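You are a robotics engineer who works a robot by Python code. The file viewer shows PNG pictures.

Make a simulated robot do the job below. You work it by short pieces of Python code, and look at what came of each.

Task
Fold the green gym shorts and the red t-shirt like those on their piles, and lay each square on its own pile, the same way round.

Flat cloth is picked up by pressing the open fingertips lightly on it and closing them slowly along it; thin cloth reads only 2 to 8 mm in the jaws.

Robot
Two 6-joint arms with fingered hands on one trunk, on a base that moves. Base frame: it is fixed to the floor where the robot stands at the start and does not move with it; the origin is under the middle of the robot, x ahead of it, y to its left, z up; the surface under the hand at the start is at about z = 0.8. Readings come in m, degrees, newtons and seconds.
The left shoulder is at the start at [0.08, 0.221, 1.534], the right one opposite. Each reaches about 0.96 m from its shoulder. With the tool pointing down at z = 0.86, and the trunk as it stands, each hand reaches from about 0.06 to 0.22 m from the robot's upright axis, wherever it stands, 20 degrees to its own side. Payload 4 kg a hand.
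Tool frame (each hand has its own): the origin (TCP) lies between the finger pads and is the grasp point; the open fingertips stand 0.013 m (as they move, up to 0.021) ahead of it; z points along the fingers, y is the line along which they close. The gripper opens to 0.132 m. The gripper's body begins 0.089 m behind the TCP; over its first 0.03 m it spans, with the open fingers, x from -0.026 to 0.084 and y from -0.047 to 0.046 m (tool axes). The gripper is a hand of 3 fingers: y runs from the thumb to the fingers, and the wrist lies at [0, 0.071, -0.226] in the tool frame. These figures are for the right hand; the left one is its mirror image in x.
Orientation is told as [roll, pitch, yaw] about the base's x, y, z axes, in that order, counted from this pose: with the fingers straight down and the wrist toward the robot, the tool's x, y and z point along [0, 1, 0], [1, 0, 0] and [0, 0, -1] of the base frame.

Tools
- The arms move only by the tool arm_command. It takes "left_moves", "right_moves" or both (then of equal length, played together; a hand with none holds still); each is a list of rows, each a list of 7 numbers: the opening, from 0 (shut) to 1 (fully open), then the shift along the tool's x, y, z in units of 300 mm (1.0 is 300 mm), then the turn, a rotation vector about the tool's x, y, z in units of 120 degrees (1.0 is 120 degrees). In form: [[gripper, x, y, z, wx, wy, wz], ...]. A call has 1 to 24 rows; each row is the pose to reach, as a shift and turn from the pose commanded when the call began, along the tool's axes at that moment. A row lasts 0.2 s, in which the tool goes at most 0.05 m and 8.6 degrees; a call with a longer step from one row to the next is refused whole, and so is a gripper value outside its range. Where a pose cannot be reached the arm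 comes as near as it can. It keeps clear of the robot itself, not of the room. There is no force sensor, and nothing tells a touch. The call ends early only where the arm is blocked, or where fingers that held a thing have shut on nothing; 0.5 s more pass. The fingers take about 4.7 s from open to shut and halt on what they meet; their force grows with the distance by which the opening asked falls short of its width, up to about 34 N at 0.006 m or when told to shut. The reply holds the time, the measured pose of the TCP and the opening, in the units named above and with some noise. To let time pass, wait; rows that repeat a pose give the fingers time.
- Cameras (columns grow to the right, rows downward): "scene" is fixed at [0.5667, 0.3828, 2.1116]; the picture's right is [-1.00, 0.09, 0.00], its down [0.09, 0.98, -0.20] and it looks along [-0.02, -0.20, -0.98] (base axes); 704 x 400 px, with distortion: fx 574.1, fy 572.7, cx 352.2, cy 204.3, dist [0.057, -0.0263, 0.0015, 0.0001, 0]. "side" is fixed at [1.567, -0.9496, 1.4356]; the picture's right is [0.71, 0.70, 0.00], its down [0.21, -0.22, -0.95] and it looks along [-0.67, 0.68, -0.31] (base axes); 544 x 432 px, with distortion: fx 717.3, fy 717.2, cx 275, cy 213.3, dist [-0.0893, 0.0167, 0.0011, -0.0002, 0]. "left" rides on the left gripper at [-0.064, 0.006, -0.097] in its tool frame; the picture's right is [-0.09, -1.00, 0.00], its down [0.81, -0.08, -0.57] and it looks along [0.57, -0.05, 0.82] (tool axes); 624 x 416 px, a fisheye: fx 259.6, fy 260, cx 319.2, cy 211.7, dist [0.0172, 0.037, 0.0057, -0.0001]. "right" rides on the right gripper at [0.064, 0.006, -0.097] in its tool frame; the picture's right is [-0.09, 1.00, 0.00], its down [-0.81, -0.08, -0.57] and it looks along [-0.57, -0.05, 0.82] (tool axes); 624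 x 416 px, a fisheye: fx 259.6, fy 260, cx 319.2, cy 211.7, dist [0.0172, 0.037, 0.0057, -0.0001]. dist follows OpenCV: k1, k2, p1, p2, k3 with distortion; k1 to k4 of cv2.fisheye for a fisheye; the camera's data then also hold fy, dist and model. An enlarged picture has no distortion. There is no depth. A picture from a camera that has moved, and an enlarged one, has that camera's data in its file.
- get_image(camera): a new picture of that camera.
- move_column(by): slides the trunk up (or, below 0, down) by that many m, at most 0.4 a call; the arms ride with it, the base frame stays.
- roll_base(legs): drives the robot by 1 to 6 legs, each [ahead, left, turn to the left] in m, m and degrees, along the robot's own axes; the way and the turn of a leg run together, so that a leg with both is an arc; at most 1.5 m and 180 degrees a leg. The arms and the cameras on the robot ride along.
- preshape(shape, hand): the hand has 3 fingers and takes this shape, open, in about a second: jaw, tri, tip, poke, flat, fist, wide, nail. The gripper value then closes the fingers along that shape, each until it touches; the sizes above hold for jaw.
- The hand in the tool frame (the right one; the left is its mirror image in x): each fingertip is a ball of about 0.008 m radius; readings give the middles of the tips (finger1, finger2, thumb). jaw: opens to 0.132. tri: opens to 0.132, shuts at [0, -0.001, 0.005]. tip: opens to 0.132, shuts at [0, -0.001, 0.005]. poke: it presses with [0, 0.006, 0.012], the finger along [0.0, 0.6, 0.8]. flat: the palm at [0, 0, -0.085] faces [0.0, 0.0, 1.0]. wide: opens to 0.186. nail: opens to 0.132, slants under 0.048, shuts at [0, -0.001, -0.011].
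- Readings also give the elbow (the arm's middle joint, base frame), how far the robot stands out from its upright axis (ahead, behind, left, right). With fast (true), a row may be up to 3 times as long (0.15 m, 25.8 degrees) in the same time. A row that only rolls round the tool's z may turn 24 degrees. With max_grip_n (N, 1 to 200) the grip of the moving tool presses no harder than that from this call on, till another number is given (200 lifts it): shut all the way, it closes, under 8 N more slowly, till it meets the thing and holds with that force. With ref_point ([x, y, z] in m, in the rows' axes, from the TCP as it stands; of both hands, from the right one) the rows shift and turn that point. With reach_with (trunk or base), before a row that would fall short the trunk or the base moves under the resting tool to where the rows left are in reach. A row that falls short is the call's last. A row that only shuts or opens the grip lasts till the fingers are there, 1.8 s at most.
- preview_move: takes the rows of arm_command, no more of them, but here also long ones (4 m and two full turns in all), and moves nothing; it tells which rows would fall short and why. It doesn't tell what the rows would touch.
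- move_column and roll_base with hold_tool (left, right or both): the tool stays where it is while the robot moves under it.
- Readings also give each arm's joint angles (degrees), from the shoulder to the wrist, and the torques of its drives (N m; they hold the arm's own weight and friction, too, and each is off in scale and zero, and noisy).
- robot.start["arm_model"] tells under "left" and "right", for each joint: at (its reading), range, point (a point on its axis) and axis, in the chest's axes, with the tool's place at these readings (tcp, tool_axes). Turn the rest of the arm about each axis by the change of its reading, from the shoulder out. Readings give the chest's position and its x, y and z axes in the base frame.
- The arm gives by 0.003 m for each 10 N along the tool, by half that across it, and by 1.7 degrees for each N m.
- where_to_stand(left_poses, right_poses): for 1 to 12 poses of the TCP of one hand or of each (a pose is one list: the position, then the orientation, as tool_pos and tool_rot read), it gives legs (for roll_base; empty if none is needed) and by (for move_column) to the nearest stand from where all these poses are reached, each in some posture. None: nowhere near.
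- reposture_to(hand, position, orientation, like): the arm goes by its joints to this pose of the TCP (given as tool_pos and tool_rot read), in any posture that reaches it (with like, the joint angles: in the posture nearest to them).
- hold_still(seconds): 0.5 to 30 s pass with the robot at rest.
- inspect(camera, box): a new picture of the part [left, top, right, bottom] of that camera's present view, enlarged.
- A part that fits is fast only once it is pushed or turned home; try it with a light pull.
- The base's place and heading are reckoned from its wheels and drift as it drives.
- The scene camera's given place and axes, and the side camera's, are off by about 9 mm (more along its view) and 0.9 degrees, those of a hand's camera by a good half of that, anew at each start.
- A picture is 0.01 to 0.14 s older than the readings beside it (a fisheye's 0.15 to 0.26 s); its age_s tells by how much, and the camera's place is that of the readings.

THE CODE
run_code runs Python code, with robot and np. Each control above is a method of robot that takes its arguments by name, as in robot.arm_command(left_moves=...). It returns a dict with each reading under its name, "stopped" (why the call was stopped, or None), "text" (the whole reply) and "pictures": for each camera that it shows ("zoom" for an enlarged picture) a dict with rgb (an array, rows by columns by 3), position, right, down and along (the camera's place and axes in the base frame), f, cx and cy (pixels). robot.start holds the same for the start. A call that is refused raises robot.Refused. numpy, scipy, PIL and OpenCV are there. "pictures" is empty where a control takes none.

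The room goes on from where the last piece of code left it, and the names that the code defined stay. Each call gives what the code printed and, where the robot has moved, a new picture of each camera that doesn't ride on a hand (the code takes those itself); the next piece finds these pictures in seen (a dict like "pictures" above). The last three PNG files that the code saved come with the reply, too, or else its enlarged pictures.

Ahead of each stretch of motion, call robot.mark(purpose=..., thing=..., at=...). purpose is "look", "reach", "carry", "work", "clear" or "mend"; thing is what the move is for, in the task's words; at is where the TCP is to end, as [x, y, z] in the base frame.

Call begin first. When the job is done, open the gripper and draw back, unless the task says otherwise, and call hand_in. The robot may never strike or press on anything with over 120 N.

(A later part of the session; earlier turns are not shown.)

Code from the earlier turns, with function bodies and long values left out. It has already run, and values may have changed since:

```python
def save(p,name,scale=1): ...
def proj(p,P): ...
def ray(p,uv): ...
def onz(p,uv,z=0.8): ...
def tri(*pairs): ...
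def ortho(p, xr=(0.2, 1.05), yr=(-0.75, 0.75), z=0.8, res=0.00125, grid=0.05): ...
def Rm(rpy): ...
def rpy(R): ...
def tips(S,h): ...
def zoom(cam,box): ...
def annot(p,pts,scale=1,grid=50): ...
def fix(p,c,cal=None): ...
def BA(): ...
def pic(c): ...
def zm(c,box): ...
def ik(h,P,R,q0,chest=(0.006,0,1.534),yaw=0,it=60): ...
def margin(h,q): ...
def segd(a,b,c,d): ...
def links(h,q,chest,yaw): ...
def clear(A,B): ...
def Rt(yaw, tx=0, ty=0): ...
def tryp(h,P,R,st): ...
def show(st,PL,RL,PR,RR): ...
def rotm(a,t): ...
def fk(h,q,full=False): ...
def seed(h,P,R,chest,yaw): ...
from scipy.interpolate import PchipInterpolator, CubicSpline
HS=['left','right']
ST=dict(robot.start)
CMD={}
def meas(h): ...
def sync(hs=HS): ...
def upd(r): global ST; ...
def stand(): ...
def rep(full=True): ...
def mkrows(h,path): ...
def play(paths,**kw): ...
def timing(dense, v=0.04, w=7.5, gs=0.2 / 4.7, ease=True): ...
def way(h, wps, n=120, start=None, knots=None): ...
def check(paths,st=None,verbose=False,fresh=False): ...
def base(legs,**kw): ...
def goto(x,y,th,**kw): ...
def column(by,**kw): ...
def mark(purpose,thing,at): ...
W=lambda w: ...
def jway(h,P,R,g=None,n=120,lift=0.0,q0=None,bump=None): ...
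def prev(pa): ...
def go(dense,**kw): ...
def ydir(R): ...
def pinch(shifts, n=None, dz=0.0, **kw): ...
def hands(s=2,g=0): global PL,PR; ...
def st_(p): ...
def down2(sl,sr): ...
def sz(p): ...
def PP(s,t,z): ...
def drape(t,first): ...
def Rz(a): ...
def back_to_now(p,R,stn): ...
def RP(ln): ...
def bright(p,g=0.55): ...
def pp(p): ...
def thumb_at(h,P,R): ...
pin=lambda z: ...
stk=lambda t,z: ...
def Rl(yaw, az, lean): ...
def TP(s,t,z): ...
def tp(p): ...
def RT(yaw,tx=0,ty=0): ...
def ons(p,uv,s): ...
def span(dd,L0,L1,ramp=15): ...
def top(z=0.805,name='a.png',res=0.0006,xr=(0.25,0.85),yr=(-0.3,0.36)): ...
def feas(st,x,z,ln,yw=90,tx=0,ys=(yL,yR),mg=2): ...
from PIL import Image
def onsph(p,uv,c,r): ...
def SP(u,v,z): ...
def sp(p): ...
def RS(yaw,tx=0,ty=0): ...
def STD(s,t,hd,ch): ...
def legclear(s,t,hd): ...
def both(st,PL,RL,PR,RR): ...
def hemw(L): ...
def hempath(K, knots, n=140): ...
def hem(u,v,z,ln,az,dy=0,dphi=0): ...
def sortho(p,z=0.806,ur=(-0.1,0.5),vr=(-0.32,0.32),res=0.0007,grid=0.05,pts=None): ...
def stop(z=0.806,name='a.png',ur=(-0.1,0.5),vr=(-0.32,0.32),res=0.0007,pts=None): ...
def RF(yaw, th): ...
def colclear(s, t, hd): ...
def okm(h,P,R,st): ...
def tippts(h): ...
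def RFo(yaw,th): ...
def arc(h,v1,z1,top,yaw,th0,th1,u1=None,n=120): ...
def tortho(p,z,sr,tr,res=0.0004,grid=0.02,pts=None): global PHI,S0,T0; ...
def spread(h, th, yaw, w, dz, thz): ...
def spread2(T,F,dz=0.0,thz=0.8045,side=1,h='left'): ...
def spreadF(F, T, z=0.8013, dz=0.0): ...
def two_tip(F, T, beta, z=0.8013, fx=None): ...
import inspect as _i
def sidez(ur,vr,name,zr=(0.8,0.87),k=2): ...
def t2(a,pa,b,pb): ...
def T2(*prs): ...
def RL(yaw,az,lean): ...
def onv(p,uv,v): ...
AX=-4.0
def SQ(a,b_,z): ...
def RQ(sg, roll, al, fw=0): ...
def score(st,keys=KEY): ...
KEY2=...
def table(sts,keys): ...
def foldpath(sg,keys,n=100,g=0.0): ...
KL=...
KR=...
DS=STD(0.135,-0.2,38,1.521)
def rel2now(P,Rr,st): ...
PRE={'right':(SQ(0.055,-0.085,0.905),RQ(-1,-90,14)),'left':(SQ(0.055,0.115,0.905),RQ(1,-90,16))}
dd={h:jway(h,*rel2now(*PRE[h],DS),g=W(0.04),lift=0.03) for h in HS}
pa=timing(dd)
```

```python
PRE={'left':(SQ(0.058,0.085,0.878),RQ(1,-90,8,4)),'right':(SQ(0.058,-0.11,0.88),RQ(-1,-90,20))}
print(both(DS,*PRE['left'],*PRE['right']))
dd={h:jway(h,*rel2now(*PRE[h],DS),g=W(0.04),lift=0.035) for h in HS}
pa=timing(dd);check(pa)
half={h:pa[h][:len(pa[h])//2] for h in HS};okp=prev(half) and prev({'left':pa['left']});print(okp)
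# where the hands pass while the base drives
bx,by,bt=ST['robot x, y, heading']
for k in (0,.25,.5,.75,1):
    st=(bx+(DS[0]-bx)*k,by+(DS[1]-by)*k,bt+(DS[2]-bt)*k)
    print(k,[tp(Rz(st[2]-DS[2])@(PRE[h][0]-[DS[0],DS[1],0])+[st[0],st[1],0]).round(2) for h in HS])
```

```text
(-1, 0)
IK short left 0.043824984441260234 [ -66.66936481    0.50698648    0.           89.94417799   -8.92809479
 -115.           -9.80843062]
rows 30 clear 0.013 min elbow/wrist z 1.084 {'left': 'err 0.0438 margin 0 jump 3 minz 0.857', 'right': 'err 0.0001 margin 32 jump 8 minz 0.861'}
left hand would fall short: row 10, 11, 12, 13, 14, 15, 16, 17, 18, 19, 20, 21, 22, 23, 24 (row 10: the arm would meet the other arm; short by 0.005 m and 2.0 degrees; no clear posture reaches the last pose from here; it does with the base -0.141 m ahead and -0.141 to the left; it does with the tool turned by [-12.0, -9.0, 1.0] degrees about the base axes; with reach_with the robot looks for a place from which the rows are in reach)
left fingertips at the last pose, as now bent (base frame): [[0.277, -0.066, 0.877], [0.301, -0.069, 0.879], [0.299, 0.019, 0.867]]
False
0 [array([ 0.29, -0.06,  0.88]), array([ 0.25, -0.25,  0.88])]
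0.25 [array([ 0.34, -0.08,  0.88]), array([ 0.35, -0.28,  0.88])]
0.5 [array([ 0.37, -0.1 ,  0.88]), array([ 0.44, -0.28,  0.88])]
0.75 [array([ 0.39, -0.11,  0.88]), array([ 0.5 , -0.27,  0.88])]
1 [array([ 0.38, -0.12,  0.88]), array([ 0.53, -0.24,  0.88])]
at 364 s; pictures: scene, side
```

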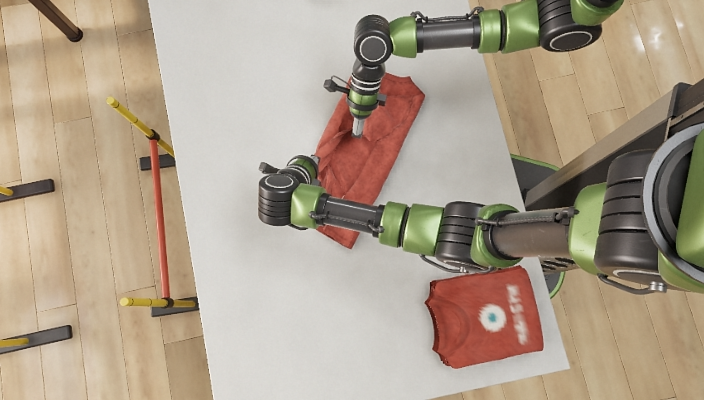

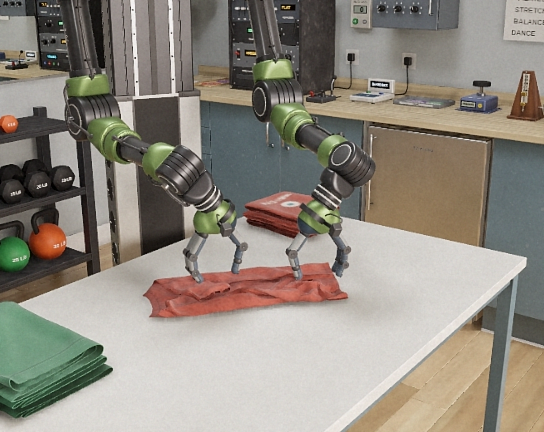

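```python
for s,t,hd in [(0.135,-0.2,38),(0.135,-0.23,38),(0.135,-0.2,30),(0.12,-0.23,45)]:
    st=STD(s,t,hd,1.58)
    print(s,t,hd,'pre',both(st,SQ(0.058,0.085,0.872),RQ(1,-90,12,4),SQ(0.058,-0.11,0.88),RQ(-1,-90,22)),
      'L grasp',both(st,SQ(0.058,0.078,0.818),RQ(1,-90,8),SQ(0.058,-0.11,0.88),RQ(-1,-90,22)),
      'R grasp',both(st,SQ(0.058,0.075,0.82),RQ(1,-90,32),SQ(0.058,-0.075,0.816),RQ(-1,-90,6)))
    pa=timing({'left':foldpath(1,KL),'right':foldpath(-1,KR)},v=0.03)
    for i in (17,19,21):
        print('  split at a=%.2f z=%.3f'%(sp(pa['left'][i][0])[0],pa['left'][i][0][2]))
        check({h:pa[h][:i+1] for h in HS},st,fresh=True);check({h:pa[h][i:] for h in HS},STD(s,t,hd,1.49),fresh=True)
```

```text
0.135 -0.2 38 pre (np.float64(8.344451079858004), np.float64(0.03707522823401385)) L grasp (np.float64(15.66740020957468), np.float64(0.04605329629803731)) R grasp (np.float64(37.66929995158527), np.float64(0.04178472820080362))
  split at a=0.31 z=0.931
rows 18 clear 0.047 min elbow/wrist z 1.068 {'left': 'err 0.0000 margin 16 jump 7 minz 0.832', 'right': 'err 0.0001 margin 13 jump 8 minz 0.832'}
rows 11 clear 0.080 min elbow/wrist z 1.022 {'left': 'err 0.0000 margin 26 jump 6 minz 0.842', 'right': 'err 0.0062 margin 0 jump 10 minz 0.842'}
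  split at a=0.34 z=0.920
rows 20 clear 0.047 min elbow/wrist z 1.068 {'left': 'err 0.0000 margin 16 jump 7 minz 0.832', 'right': 'err 0.0001 margin 13 jump 8 minz 0.832'}
rows 9 clear 0.080 min elbow/wrist z 1.022 {'left': 'err 0.0000 margin 32 jump 6 minz 0.842', 'right': 'err 0.0001 margin 2 jump 10 minz 0.842'}
  split at a=0.37 z=0.907
rows 22 clear 0.047 min elbow/wrist z 1.068 {'left': 'err 0.0000 margin 16 jump 7 minz 0.832', 'right': 'err 0.0001 margin 13 jump 8 minz 0.832'}
rows 7 clear 0.080 min elbow/wrist z 1.022 {'left': 'err 0.0001 margin 39 jump 6 minz 0.842', 'right': 'err 0.0001 margin 8 jump 10 minz 0.842'}
0.135 -0.23 38 pre (np.float64(8.83667223551764), np.float64(0.047528947030033936)) L grasp (np.float64(15.547455009838387), np.float64(0.05179499551229702)) R grasp (np.float64(37.937063634154015), np.float64(0.04274061261232712))
  split at a=0.31 z=0.931
rows 18 clear 0.054 min elbow/wrist z 1.068 {'left': 'err 0.0000 margin 17 jump 7 minz 0.832', 'right': 'err 0.0001 margin 14 jump 8 minz 0.832'}
rows 11 clear 0.079 min elbow/wrist z 1.022 {'left': 'err 0.0000 margin 24 jump 6 minz 0.842', 'right': 'err 0.0030 margin 1 jump 19 minz 0.842'}
  split at a=0.34 z=0.920
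rows 20 clear 0.054 min elbow/wrist z 1.068 {'left': 'err 0.0000 margin 17 jump 7 minz 0.832', 'right': 'err 0.0001 margin 14 jump 8 minz 0.832'}
rows 9 clear 0.079 min elbow/wrist z 1.022 {'left': 'err 0.0000 margin 29 jump 6 minz 0.842', 'right': 'err 0.0030 margin 5 jump 19 minz 0.842'}
  split at a=0.37 z=0.907
rows 22 clear 0.054 min elbow/wrist z 1.068 {'left': 'err 0.0000 margin 17 jump 7 minz 0.832', 'right': 'err 0.0001 margin 14 jump 8 minz 0.832'}
rows 7 clear 0.079 min elbow/wrist z 1.022 {'left': 'err 0.0002 margin 36 jump 6 minz 0.842', 'right': 'err 0.0030 margin 7 jump 19 minz 0.842'}
0.135 -0.2 30 pre (np.float64(7.572033233235459), np.float64(0.04317382827606864)) L grasp (np.float64(14.300409312712873), np.float64(0.04902182291379506)) R grasp (np.float64(37.753144575225136), np.float64(0.04226995011756718))
  split at a=0.31 z=0.931
rows 18 clear 0.050 min elbow/wrist z 1.068 {'left': 'err 0.0000 margin 16 jump 7 minz 0.832', 'right': 'err 0.0000 margin 14 jump 8 minz 0.832'}
rows 11 clear 0.078 min elbow/wrist z 1.022 {'left': 'err 0.0000 margin 26 jump 5 minz 0.842', 'right': 'err 0.0189 margin 1 jump 26 minz 0.842'}
  split at a=0.34 z=0.920
rows 20 clear 0.050 min elbow/wrist z 1.068 {'left': 'err 0.0000 margin 16 jump 7 minz 0.832', 'right': 'err 0.0000 margin 14 jump 8 minz 0.832'}
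rows 9 clear 0.078 min elbow/wrist z 1.022 {'left': 'err 0.0000 margin 31 jump 5 minz 0.842', 'right': 'err 0.0189 margin 5 jump 26 minz 0.842'}
  split at a=0.37 z=0.907
rows 22 clear 0.050 min elbow/wrist z 1.068 {'left': 'err 0.0000 margin 16 jump 7 minz 0.832', 'right': 'err 0.0000 margin 14 jump 8 minz 0.832'}
rows 7 clear 0.078 min elbow/wrist z 1.022 {'left': 'err 0.0001 margin 38 jump 5 minz 0.842', 'right': 'err 0.0189 margin 5 jump 26 minz 0.842'}
0.12 -0.23 45 pre (np.float64(10.303954731773104), np.float64(0.039236434737288745)) L grasp (np.float64(18.18505776865996), np.float64(0.04699206422695393)) R grasp (np.float64(38.21730539679274), np.float64(0.042191867202601596))
  split at a=0.31 z=0.931
rows 18 clear 0.049 min elbow/wrist z 1.068 {'left': 'err 0.0000 margin 17 jump 7 minz 0.832', 'right': 'err 0.0001 margin 13 jump 8 minz 0.832'}
rows 11 clear 0.080 min elbow/wrist z 1.022 {'left': 'err 0.0000 margin 25 jump 7 minz 0.842', 'right': 'err 0.0041 margin 0 jump 10 minz 0.842'}
  split at a=0.34 z=0.920
rows 20 clear 0.049 min elbow/wrist z 1.068 {'left': 'err 0.0000 margin 17 jump 7 minz 0.832', 'right': 'err 0.0001 margin 13 jump 8 minz 0.832'}
rows 9 clear 0.080 min elbow/wrist z 1.022 {'left': 'err 0.0000 margin 31 jump 7 minz 0.842', 'right': 'err 0.0002 margin 3 jump 10 minz 0.842'}
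  split at a=0.37 z=0.907
rows 22 clear 0.049 min elbow/wrist z 1.068 {'left': 'err 0.0000 margin 17 jump 7 minz 0.832', 'right': 'err 0.0001 margin 13 jump 8 minz 0.832'}
rows 7 clear 0.080 min elbow/wrist z 1.022 {'left': 'err 0.0002 margin 37 jump 7 minz 0.842', 'right': 'err 0.0002 margin 8 jump 10 minz 0.842'}
at 364 s; pictures: none, as the robot has not moved
```

```python
mark('reach','red t-shirt',SQ(0.058,0.09,0.875))
column(0.06)
DS=STD(0.133,-0.195,39,ST['chest position'][2])
PRE={'left':(SQ(0.055,0.09,0.875),RQ(1,-90,14,5)),'right':(SQ(0.055,-0.112,0.88),RQ(-1,-90,22))}
print(both(DS,*PRE['left'],*PRE['right']))
dd={h:jway(h,*rel2now(*PRE[h],DS),g=W(0.038)) for h in HS}
pa=timing(dd);check(pa)
n=len(pa['left'])//2
if prev({h:pa[h][:n] for h in HS}) and play({h:pa[h][:n] for h in HS}) and prev({h:pa[h][n:] for h in HS}) and play({h:pa[h][n:] for h in HS}):
    r=goto(*DS[:3]);print(r.get('stopped'))
rep()
Z=stop(0.81,'a.png',ur=(-0.02,0.5),vr=(-0.16,0.16),res=0.0006)
L=pic('left');R=pic('right');Image.fromarray(L['rgb']).resize((1248,832),Image.BICUBIC).save('b.png');Image.fromarray(R['rgb']).resize((1248,832),Image.BICUBIC).save('c.png')
```

```text
(np.float64(9.87089139550919), np.float64(0.04117471307770232))
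rows 30 clear 0.040 min elbow/wrist z 1.110 {'left': 'err 0.0002 margin 10 jump 3 minz 0.875', 'right': 'err 0.0001 margin 38 jump 8 minz 0.880'}
None
left [ 0.3869 -0.0736  0.8748] [5.2, -14.0, -30.3] open 0.0376 err mm [0. 0. 0.] 0.0deg q [ -68   -2   82   -8 -105   -7]
right [ 0.5632 -0.1719  0.8792] [-0.3, -22.4, 150.9] open 0.0388 err mm [0. 0. 0.] 0.0deg q [  24  -22  101  -15  -68 -124]
t 376.1 base [0.1624, -0.1783, 47.0] chest [0.1614, -0.1755, 1.5811]
at 376 s; pictures: scene, side, a.png, b.png, c.png
```

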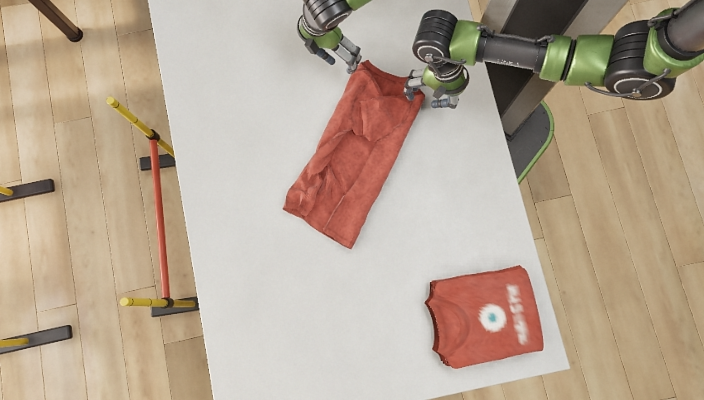

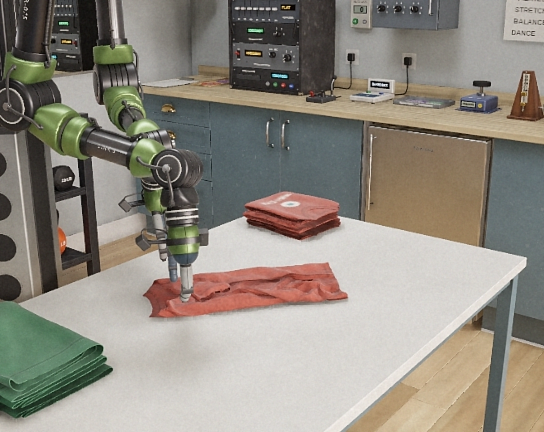

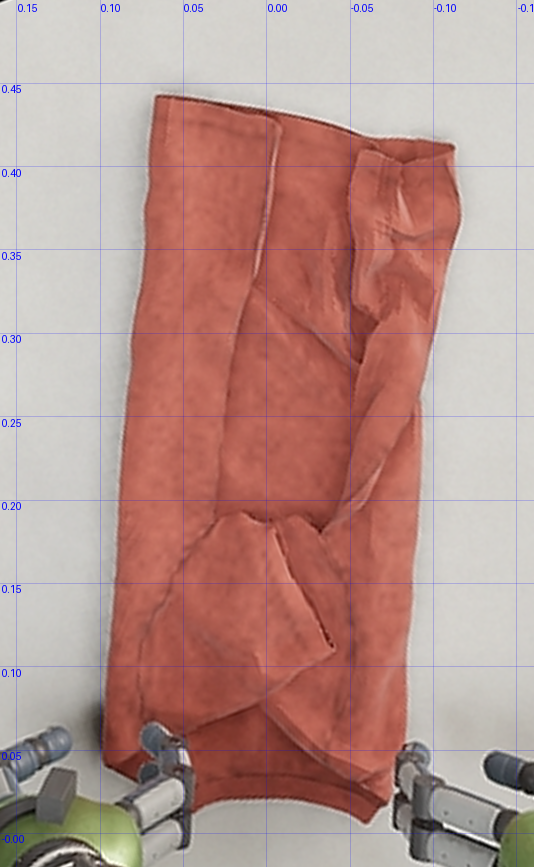

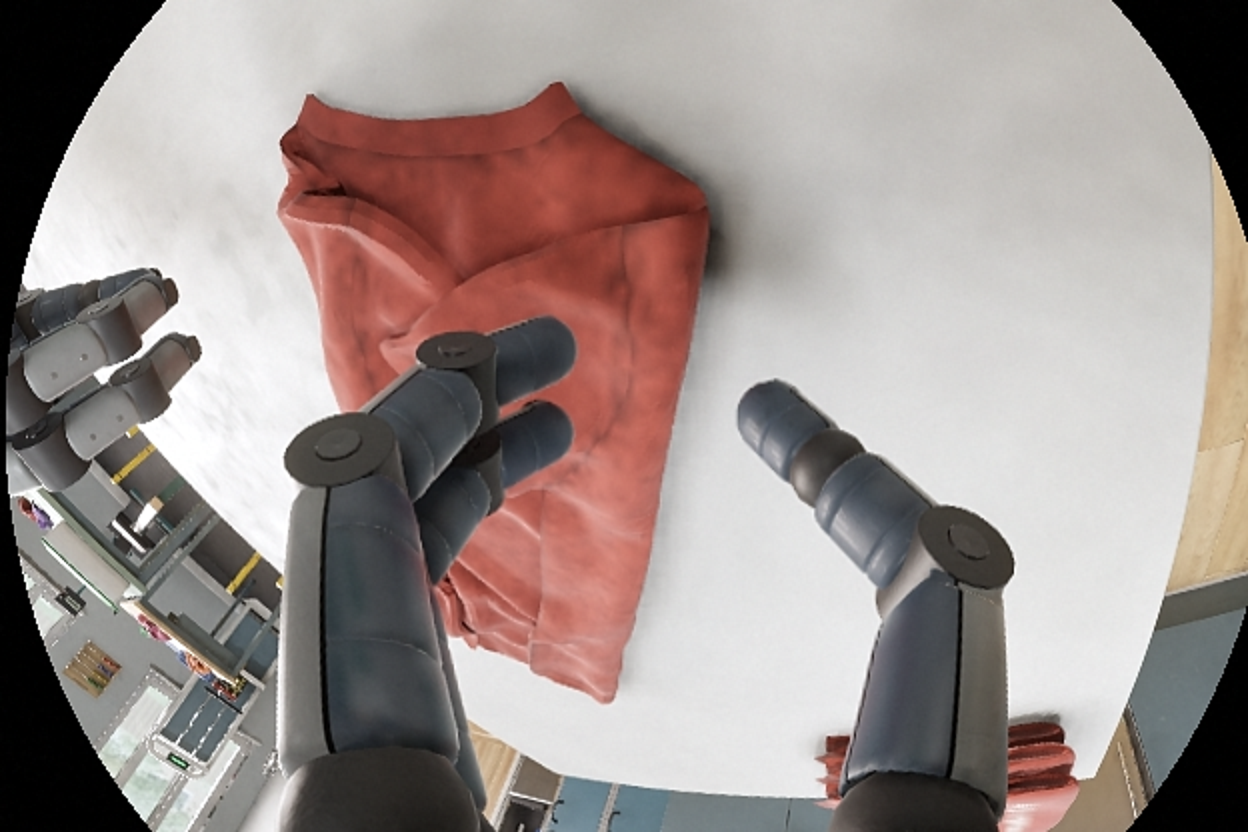

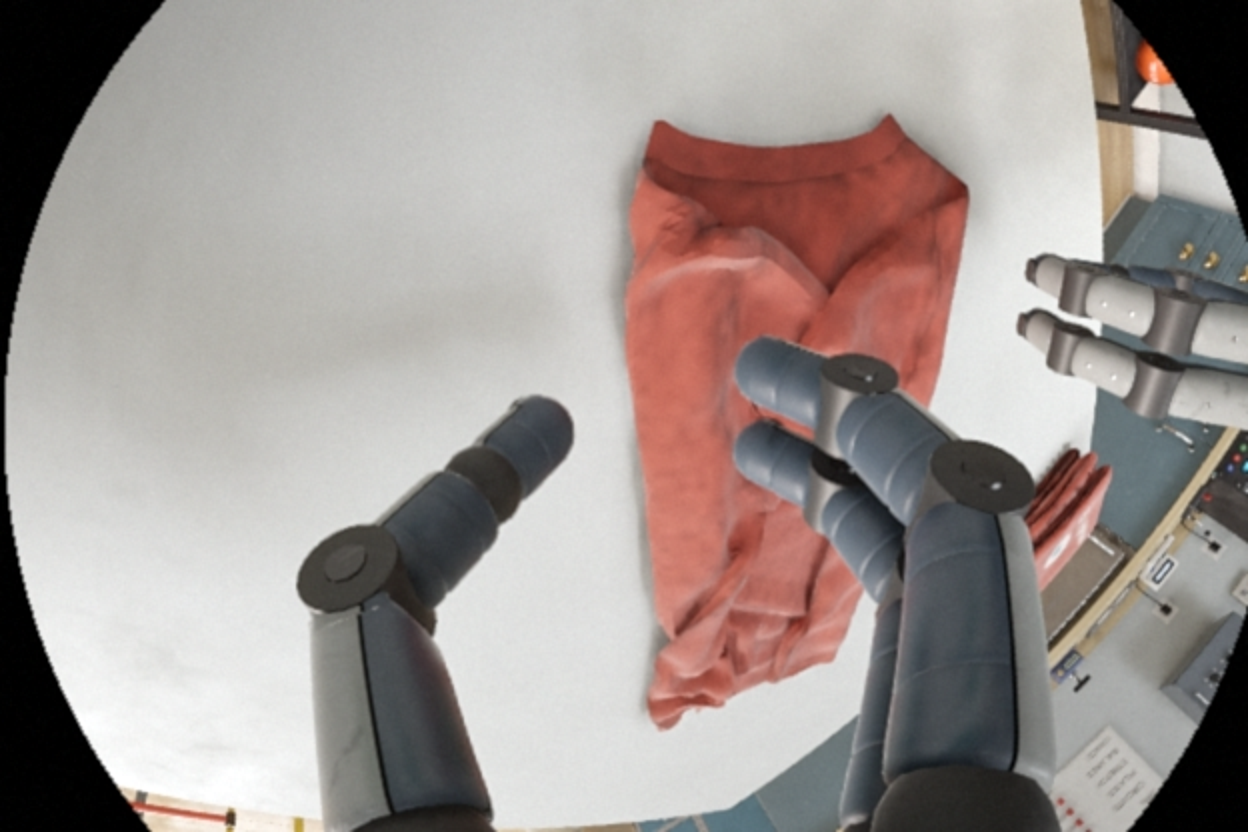

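```python
def sq(P):
    a=sp(P);c,s=np.cos(np.radians(AX)),np.sin(np.radians(AX));d=a[:2]-[0,0.008];return np.array([d[0]*c+d[1]*s,-d[0]*s+d[1]*c,a[2]])
for nm,a,b_ in [('collar A',(309,94),(660,120)),('collar B',(560,82),(890,114)),('shoulder B',(708,203),(968,192)),('hem B',(610,702),(833,658)),('hem A',(470,645),(664,729)),('V',(466,280),(830,295))]:
    X,e=tri((L,np.array(a)/2),(R,np.array(b_)/2));print(nm,sp(X).round(3),sq(X).round(3),e)
im1=sortho(bright(L,0.8),0.812,(-0.02,0.2),(-0.12,0.14),0.0003,0.02);im1.save('a.png')
im2=sortho(bright(R,0.9),0.806,(-0.02,0.2),(-0.12,0.14),0.0003,0.02);im2.save('b.png')
Z2=sidez((0.0,0.14),(-0.1,0.1),'c.png',zr=(0.8,0.84))
```

```text
collar A [-0.003 -0.065  0.804] [ 0.002 -0.073  0.804] [0.0, 0.0]
collar B [0.001 0.043 0.803] [-0.001  0.035  0.803] [0.0004, 0.0004]
shoulder B [0.037 0.093 0.812] [0.031 0.087 0.812] [0.0021, 0.0021]
hem B [0.441 0.06  0.812] [0.436 0.083 0.812] [0.001, 0.001]
hem A [ 0.497 -0.105  0.777] [ 0.504 -0.078  0.777] [0.0003, 0.0003]
V [0.074 0.003 0.809] [0.074 0.    0.809] [0.0019, 0.0019]
at 376 s; pictures: a.png, b.png, c.png
```

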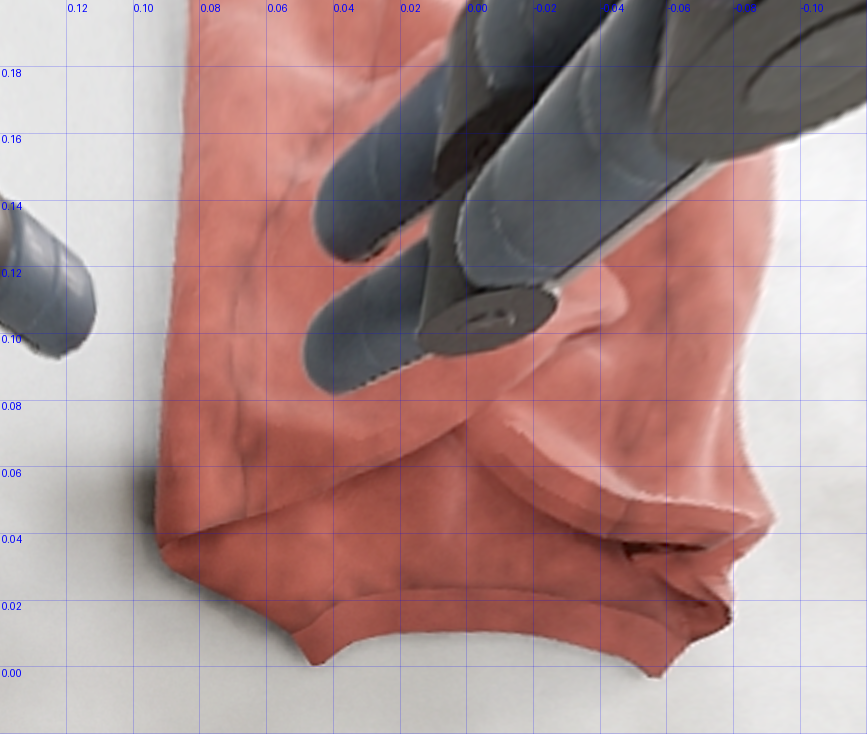

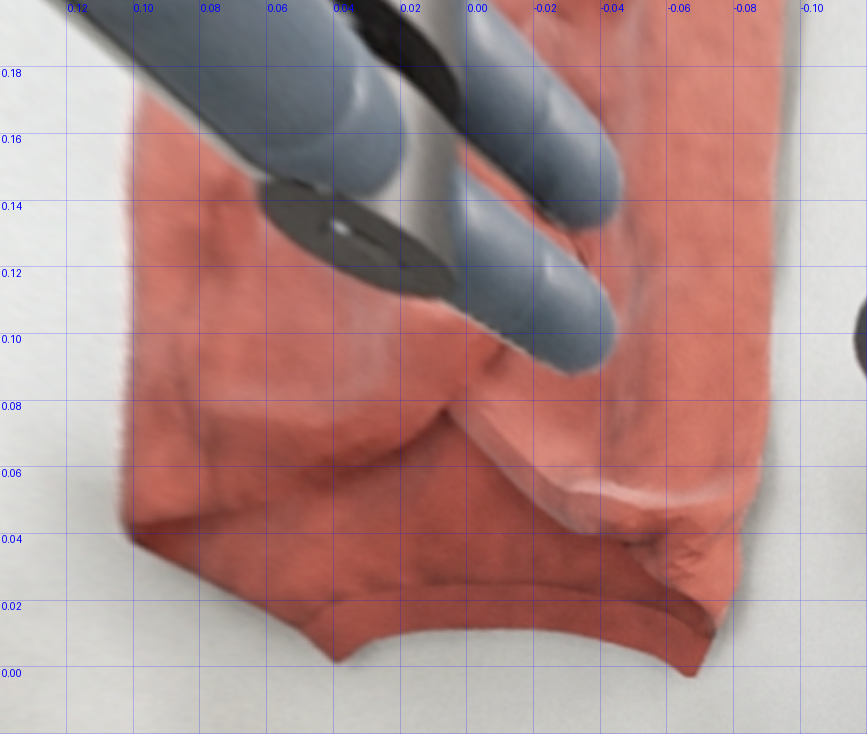

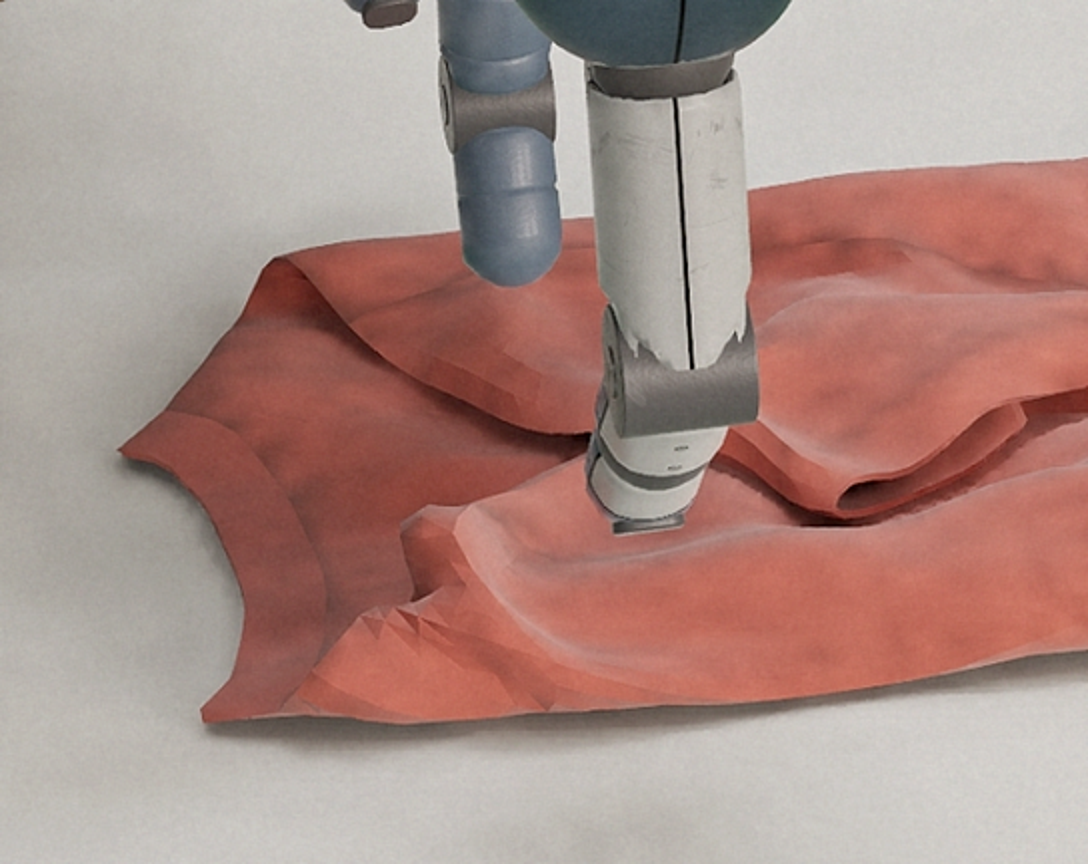

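```python
print(ST['left_fingertips'])
def edgepose(sg,a,bt,w,dz,thz=0.8006):
    return spread('left' if sg>0 else 'right',sp(SQ(a,bt,0.8))[:2],AX-sg*90,w,dz,thz)
def edgeclose(h,sg,a,b0,b1,w0,dz0,dz1,thz=0.8006):
    n=int(np.ceil((w0-0.008)/0.0045));Lp=[edgepose(sg,a,b0+(b1-b0)*i/n,w0+(0.008-w0)*i/n,dz0+(dz1-dz0)*i/n,thz) for i in range(1,n+1)]
    Lp+=[(Lp[-1][0],Lp[-1][1],0.0)]*3;return {h:Lp}
P0=edgepose(1,0.058,0.104,0.035,0.009);mark('reach','red t-shirt',P0[0])
dd={'left':way('left',[(P0[0]+[0,0,0.022],P0[1],P0[2]),P0],knots=[0,1,2])}
if go(dd,v=0.014):
    pa=edgeclose('left',1,0.058,0.104,0.082,0.035,0.009,0.008);check(pa);play(pa)
rep();print([sq(SP(*a)).round(3) for a in tippts('left')])
L=pic('left');R=pic('right');Image.fromarray(bright(L,0.8)['rgb'].astype(np.uint8)).resize((1248,832),Image.BICUBIC).save('a.png');Image.fromarray(R['rgb']).resize((1248,832),Image.BICUBIC).save('b.png')
Z2=sidez((0.0,0.14),(-0.1,0.1),'c.png',zr=(0.8,0.84))
```

```text
[[-0.0122, 0.0262, 0.0063], [0.0119, 0.0272, 0.0066], [0.0, -0.0281, 0.0035]]
rows 6 clear 0.040 min elbow/wrist z 1.053 {'left': 'err 0.0001 margin 10 jump 5 minz 0.818'}
rows 10 clear 0.056 min elbow/wrist z 1.053 {'left': 'err 0.0001 margin 19 jump 2 minz 0.817'}
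left [ 0.4021 -0.0854  0.8164] [0.0, -21.0, -30.5] open 0.0096 err mm [ 0.7 -0.2 -0.6] 0.1deg q [-65   1  69  -4 -88 -11]
right [ 0.5641 -0.1726  0.8789] [-0.3, -22.4, 150.9] open 0.0388 err mm [ 0.9 -0.7 -0.3] 0.0deg q [  24  -22  101  -15  -68 -124]
t 381.2 base [0.1625, -0.1784, 47.0] chest [0.1629, -0.1767, 1.5811]
[array([0.047, 0.062, 0.817]), array([0.071, 0.064, 0.816]), array([0.059, 0.077, 0.817])]
at 381 s; pictures: scene, side, a.png, b.png, c.png
```

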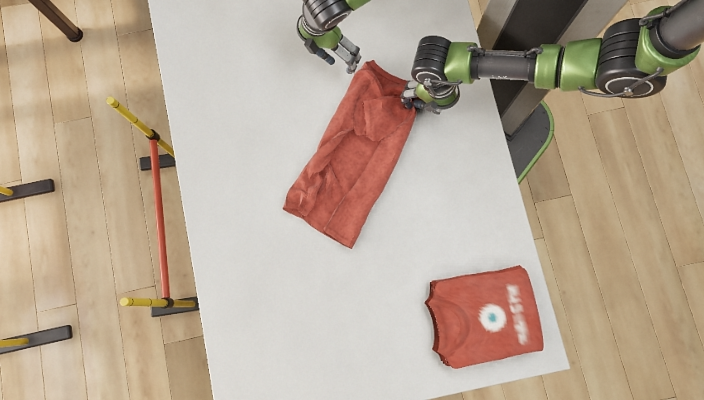

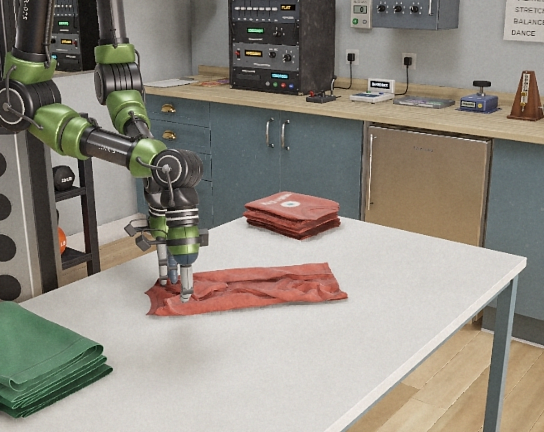

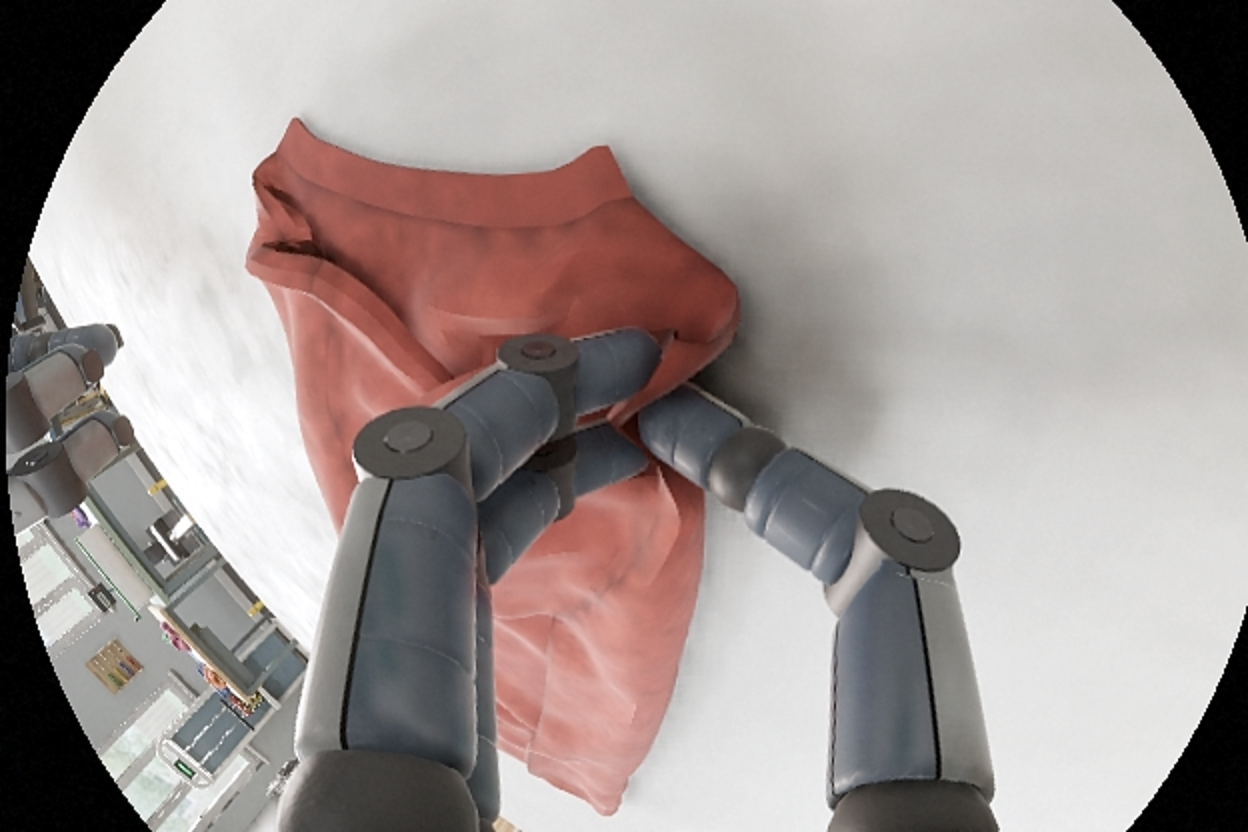

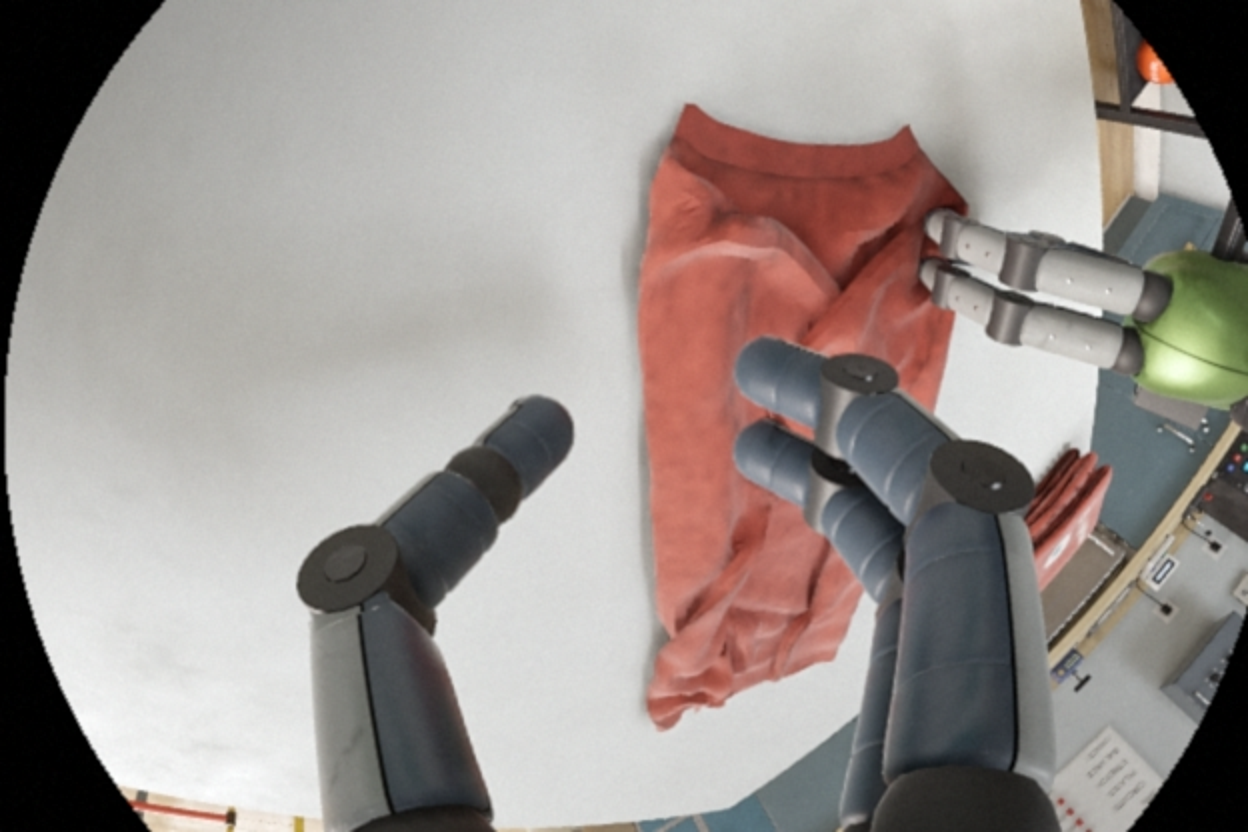

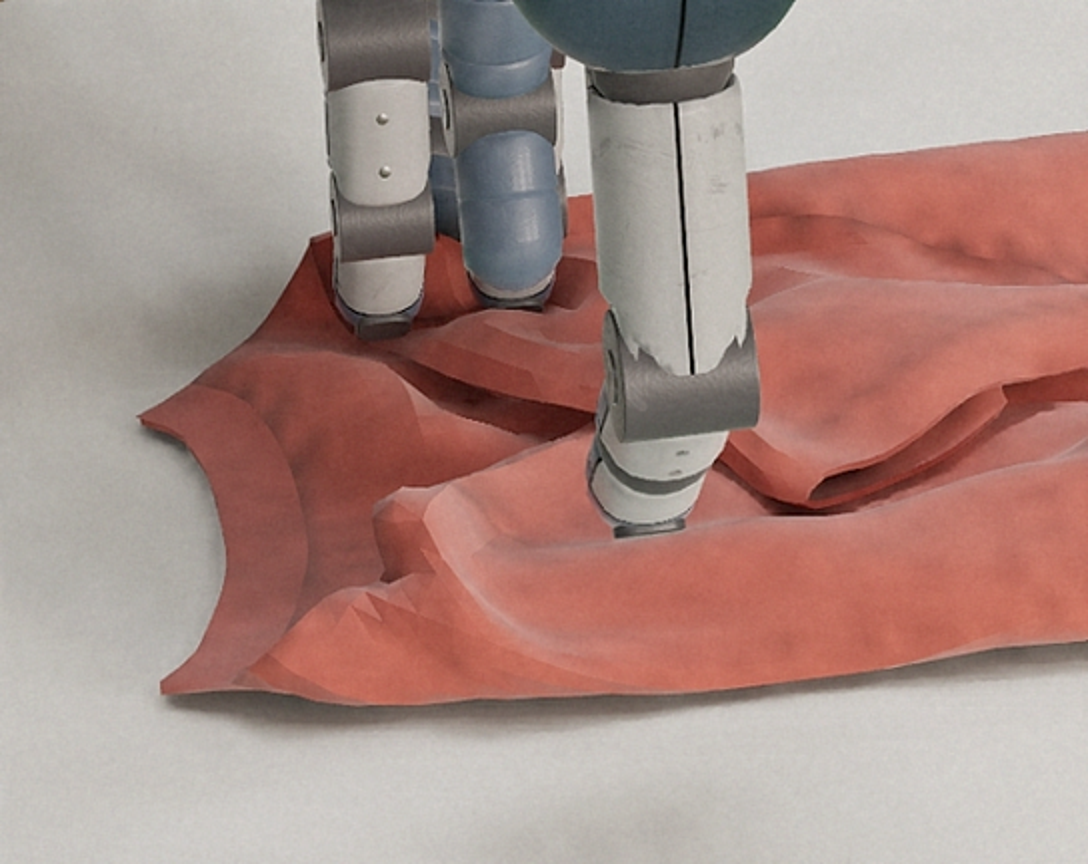

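```python
def redge(p,rows,z,first=True):
    im=np.asarray(p['rgb']).astype(float);red=(im[...,0]-im[...,1])>45;out=[]
    for y in rows:
        xs=np.where(red[y,250:420])[0]
        if len(xs): out.append(sq(onz(p,np.array([250+(xs[0] if first else xs[-1]),y]),z)).round(3))
    return out
print(redge(R,range(70,200,15),0.806))
for nm,a,b_ in [('collar A',(296,118),(690,103)),('collar B',(603,146),(908,125))]:
    X,e=tri((L,np.array(a)/2),(R,np.array(b_)/2));print(nm,sq(X).round(3),e)
print([sq(onz(Z2,np.array(uv)/2,0.805)).round(3) for uv in [(370,700),(500,695),(650,690)]])
ZL=zm('left',[270,120,400,260]);Image.fromarray(bright(ZL,0.7)['rgb'].astype(np.uint8)).resize((900,900),Image.BICUBIC).save('a.png')
ZR=zm('right',[290,40,440,190]);Image.fromarray(bright(ZR,0.9)['rgb'].astype(np.uint8)).resize((900,900),Image.BICUBIC).save('b.png')
```

```text
[array([ 0.009, -0.071,  0.806]), array([ 0.018, -0.077,  0.806]), array([ 0.029, -0.081,  0.806]), array([ 0.039, -0.082,  0.806]), array([ 0.049, -0.085,  0.806]), array([ 0.06 , -0.087,  0.806]), array([ 0.071, -0.088,  0.806]), array([ 0.083, -0.088,  0.806]), array([ 0.096, -0.087,  0.806])]
collar A [-0.003 -0.062  0.802] [0.0004, 0.0004]
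collar B [0.004 0.046 0.803] [0.0002, 0.0002]
[array([ 0.034, -0.076,  0.805]), array([ 0.055, -0.079,  0.805]), array([ 0.078, -0.084,  0.805])]
at 381 s; pictures: a.png, b.png
```

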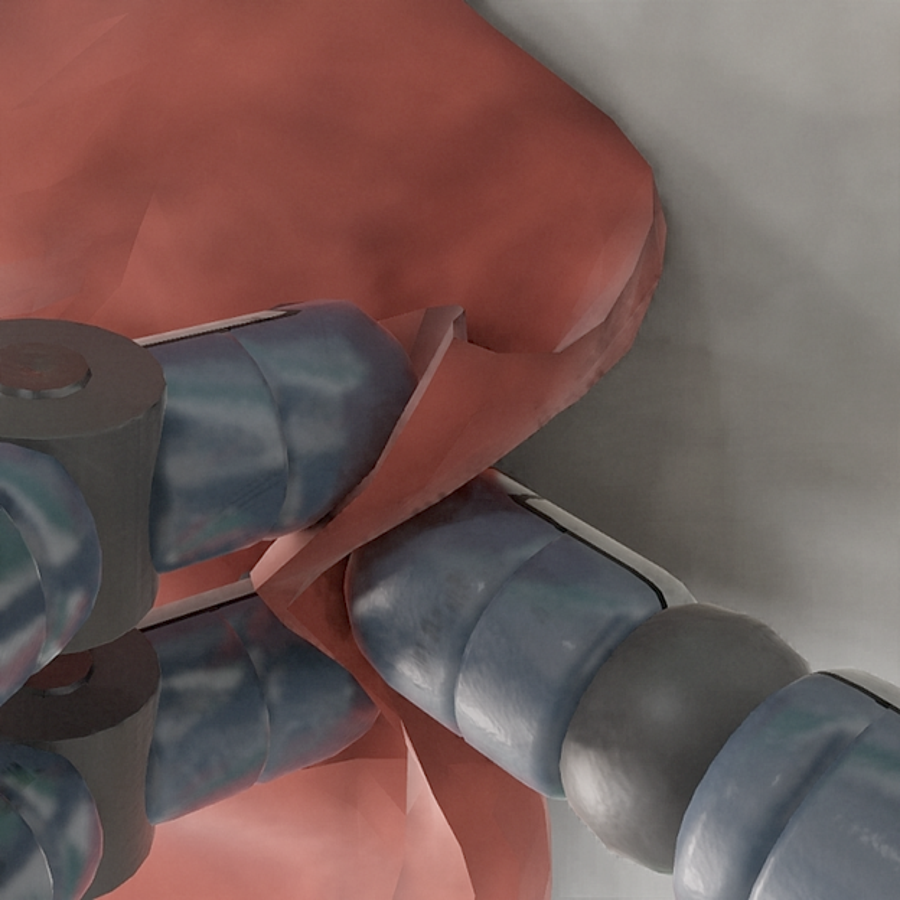

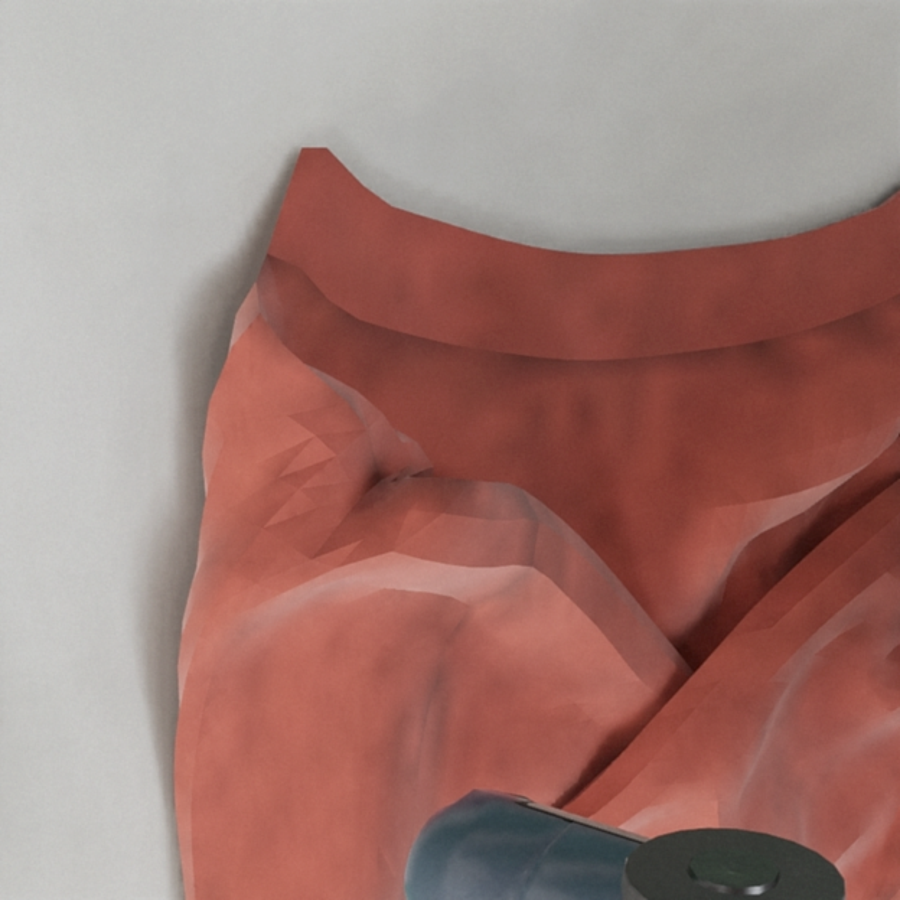

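```python
P0=edgepose(-1,0.058,-0.1015,0.035,0.008,0.8004);mark('reach','red t-shirt',P0[0])
pl=CMD['left'][0]+[0,0,0.005]
dd={'right':way('right',[(P0[0]+[0,0,0.026],P0[1],P0[2]),P0],knots=[0,1.3,2]),
    'left':way('left',[(pl,RQ(1,-90,32),0.0),(pl,RQ(1,-90,32),0.0)],knots=[0,1,2])}
if go(dd,v=0.014):
    pa=edgeclose('right',-1,0.058,-0.1015,-0.079,0.035,0.008,0.007,0.8004);check(pa);play(pa)
rep();print([sq(SP(*a)).round(3) for a in tippts('right')])
L=pic('left');R=pic('right');Image.fromarray(bright(R,0.8)['rgb'].astype(np.uint8)).resize((1248,832),Image.BICUBIC).save('a.png')
ZR=zm('right',[240,120,400,270]);Image.fromarray(bright(ZR,0.8)['rgb'].astype(np.uint8)).resize((900,900),Image.BICUBIC).save('b.png')
Z2=sidez((0.0,0.14),(-0.1,0.1),'c.png',zr=(0.8,0.84))
```

```text
rows 8 clear 0.052 min elbow/wrist z 1.051 {'right': 'err 0.0002 margin 40 jump 8 minz 0.817', 'left': 'err 0.0001 margin 28 jump 4 minz 0.818'}
rows 10 clear 0.054 min elbow/wrist z 1.051 {'right': 'err 0.0001 margin 42 jump 4 minz 0.816'}
left [ 0.4019 -0.0856  0.8211] [-0.2, -32.0, -30.3] open 0.0094 err mm [ 0.5 -0.4 -0.9] 0.2deg q [-63  -6  76  -2 -78 -13]
right [ 0.5215 -0.1567  0.8162] [-0.1, -18.7, 149.4] open 0.0088 err mm [ 0.1  0.1 -0.1] 0.2deg q [  10  -24   90  -23  -60 -103]
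t 386.3 base [0.1625, -0.1784, 47.0] chest [0.1625, -0.1767, 1.5811]
[array([ 0.045, -0.061,  0.816]), array([ 0.069, -0.06 ,  0.816]), array([ 0.058, -0.071,  0.816])]
at 386 s; pictures: scene, side, a.png, b.png, c.png
```

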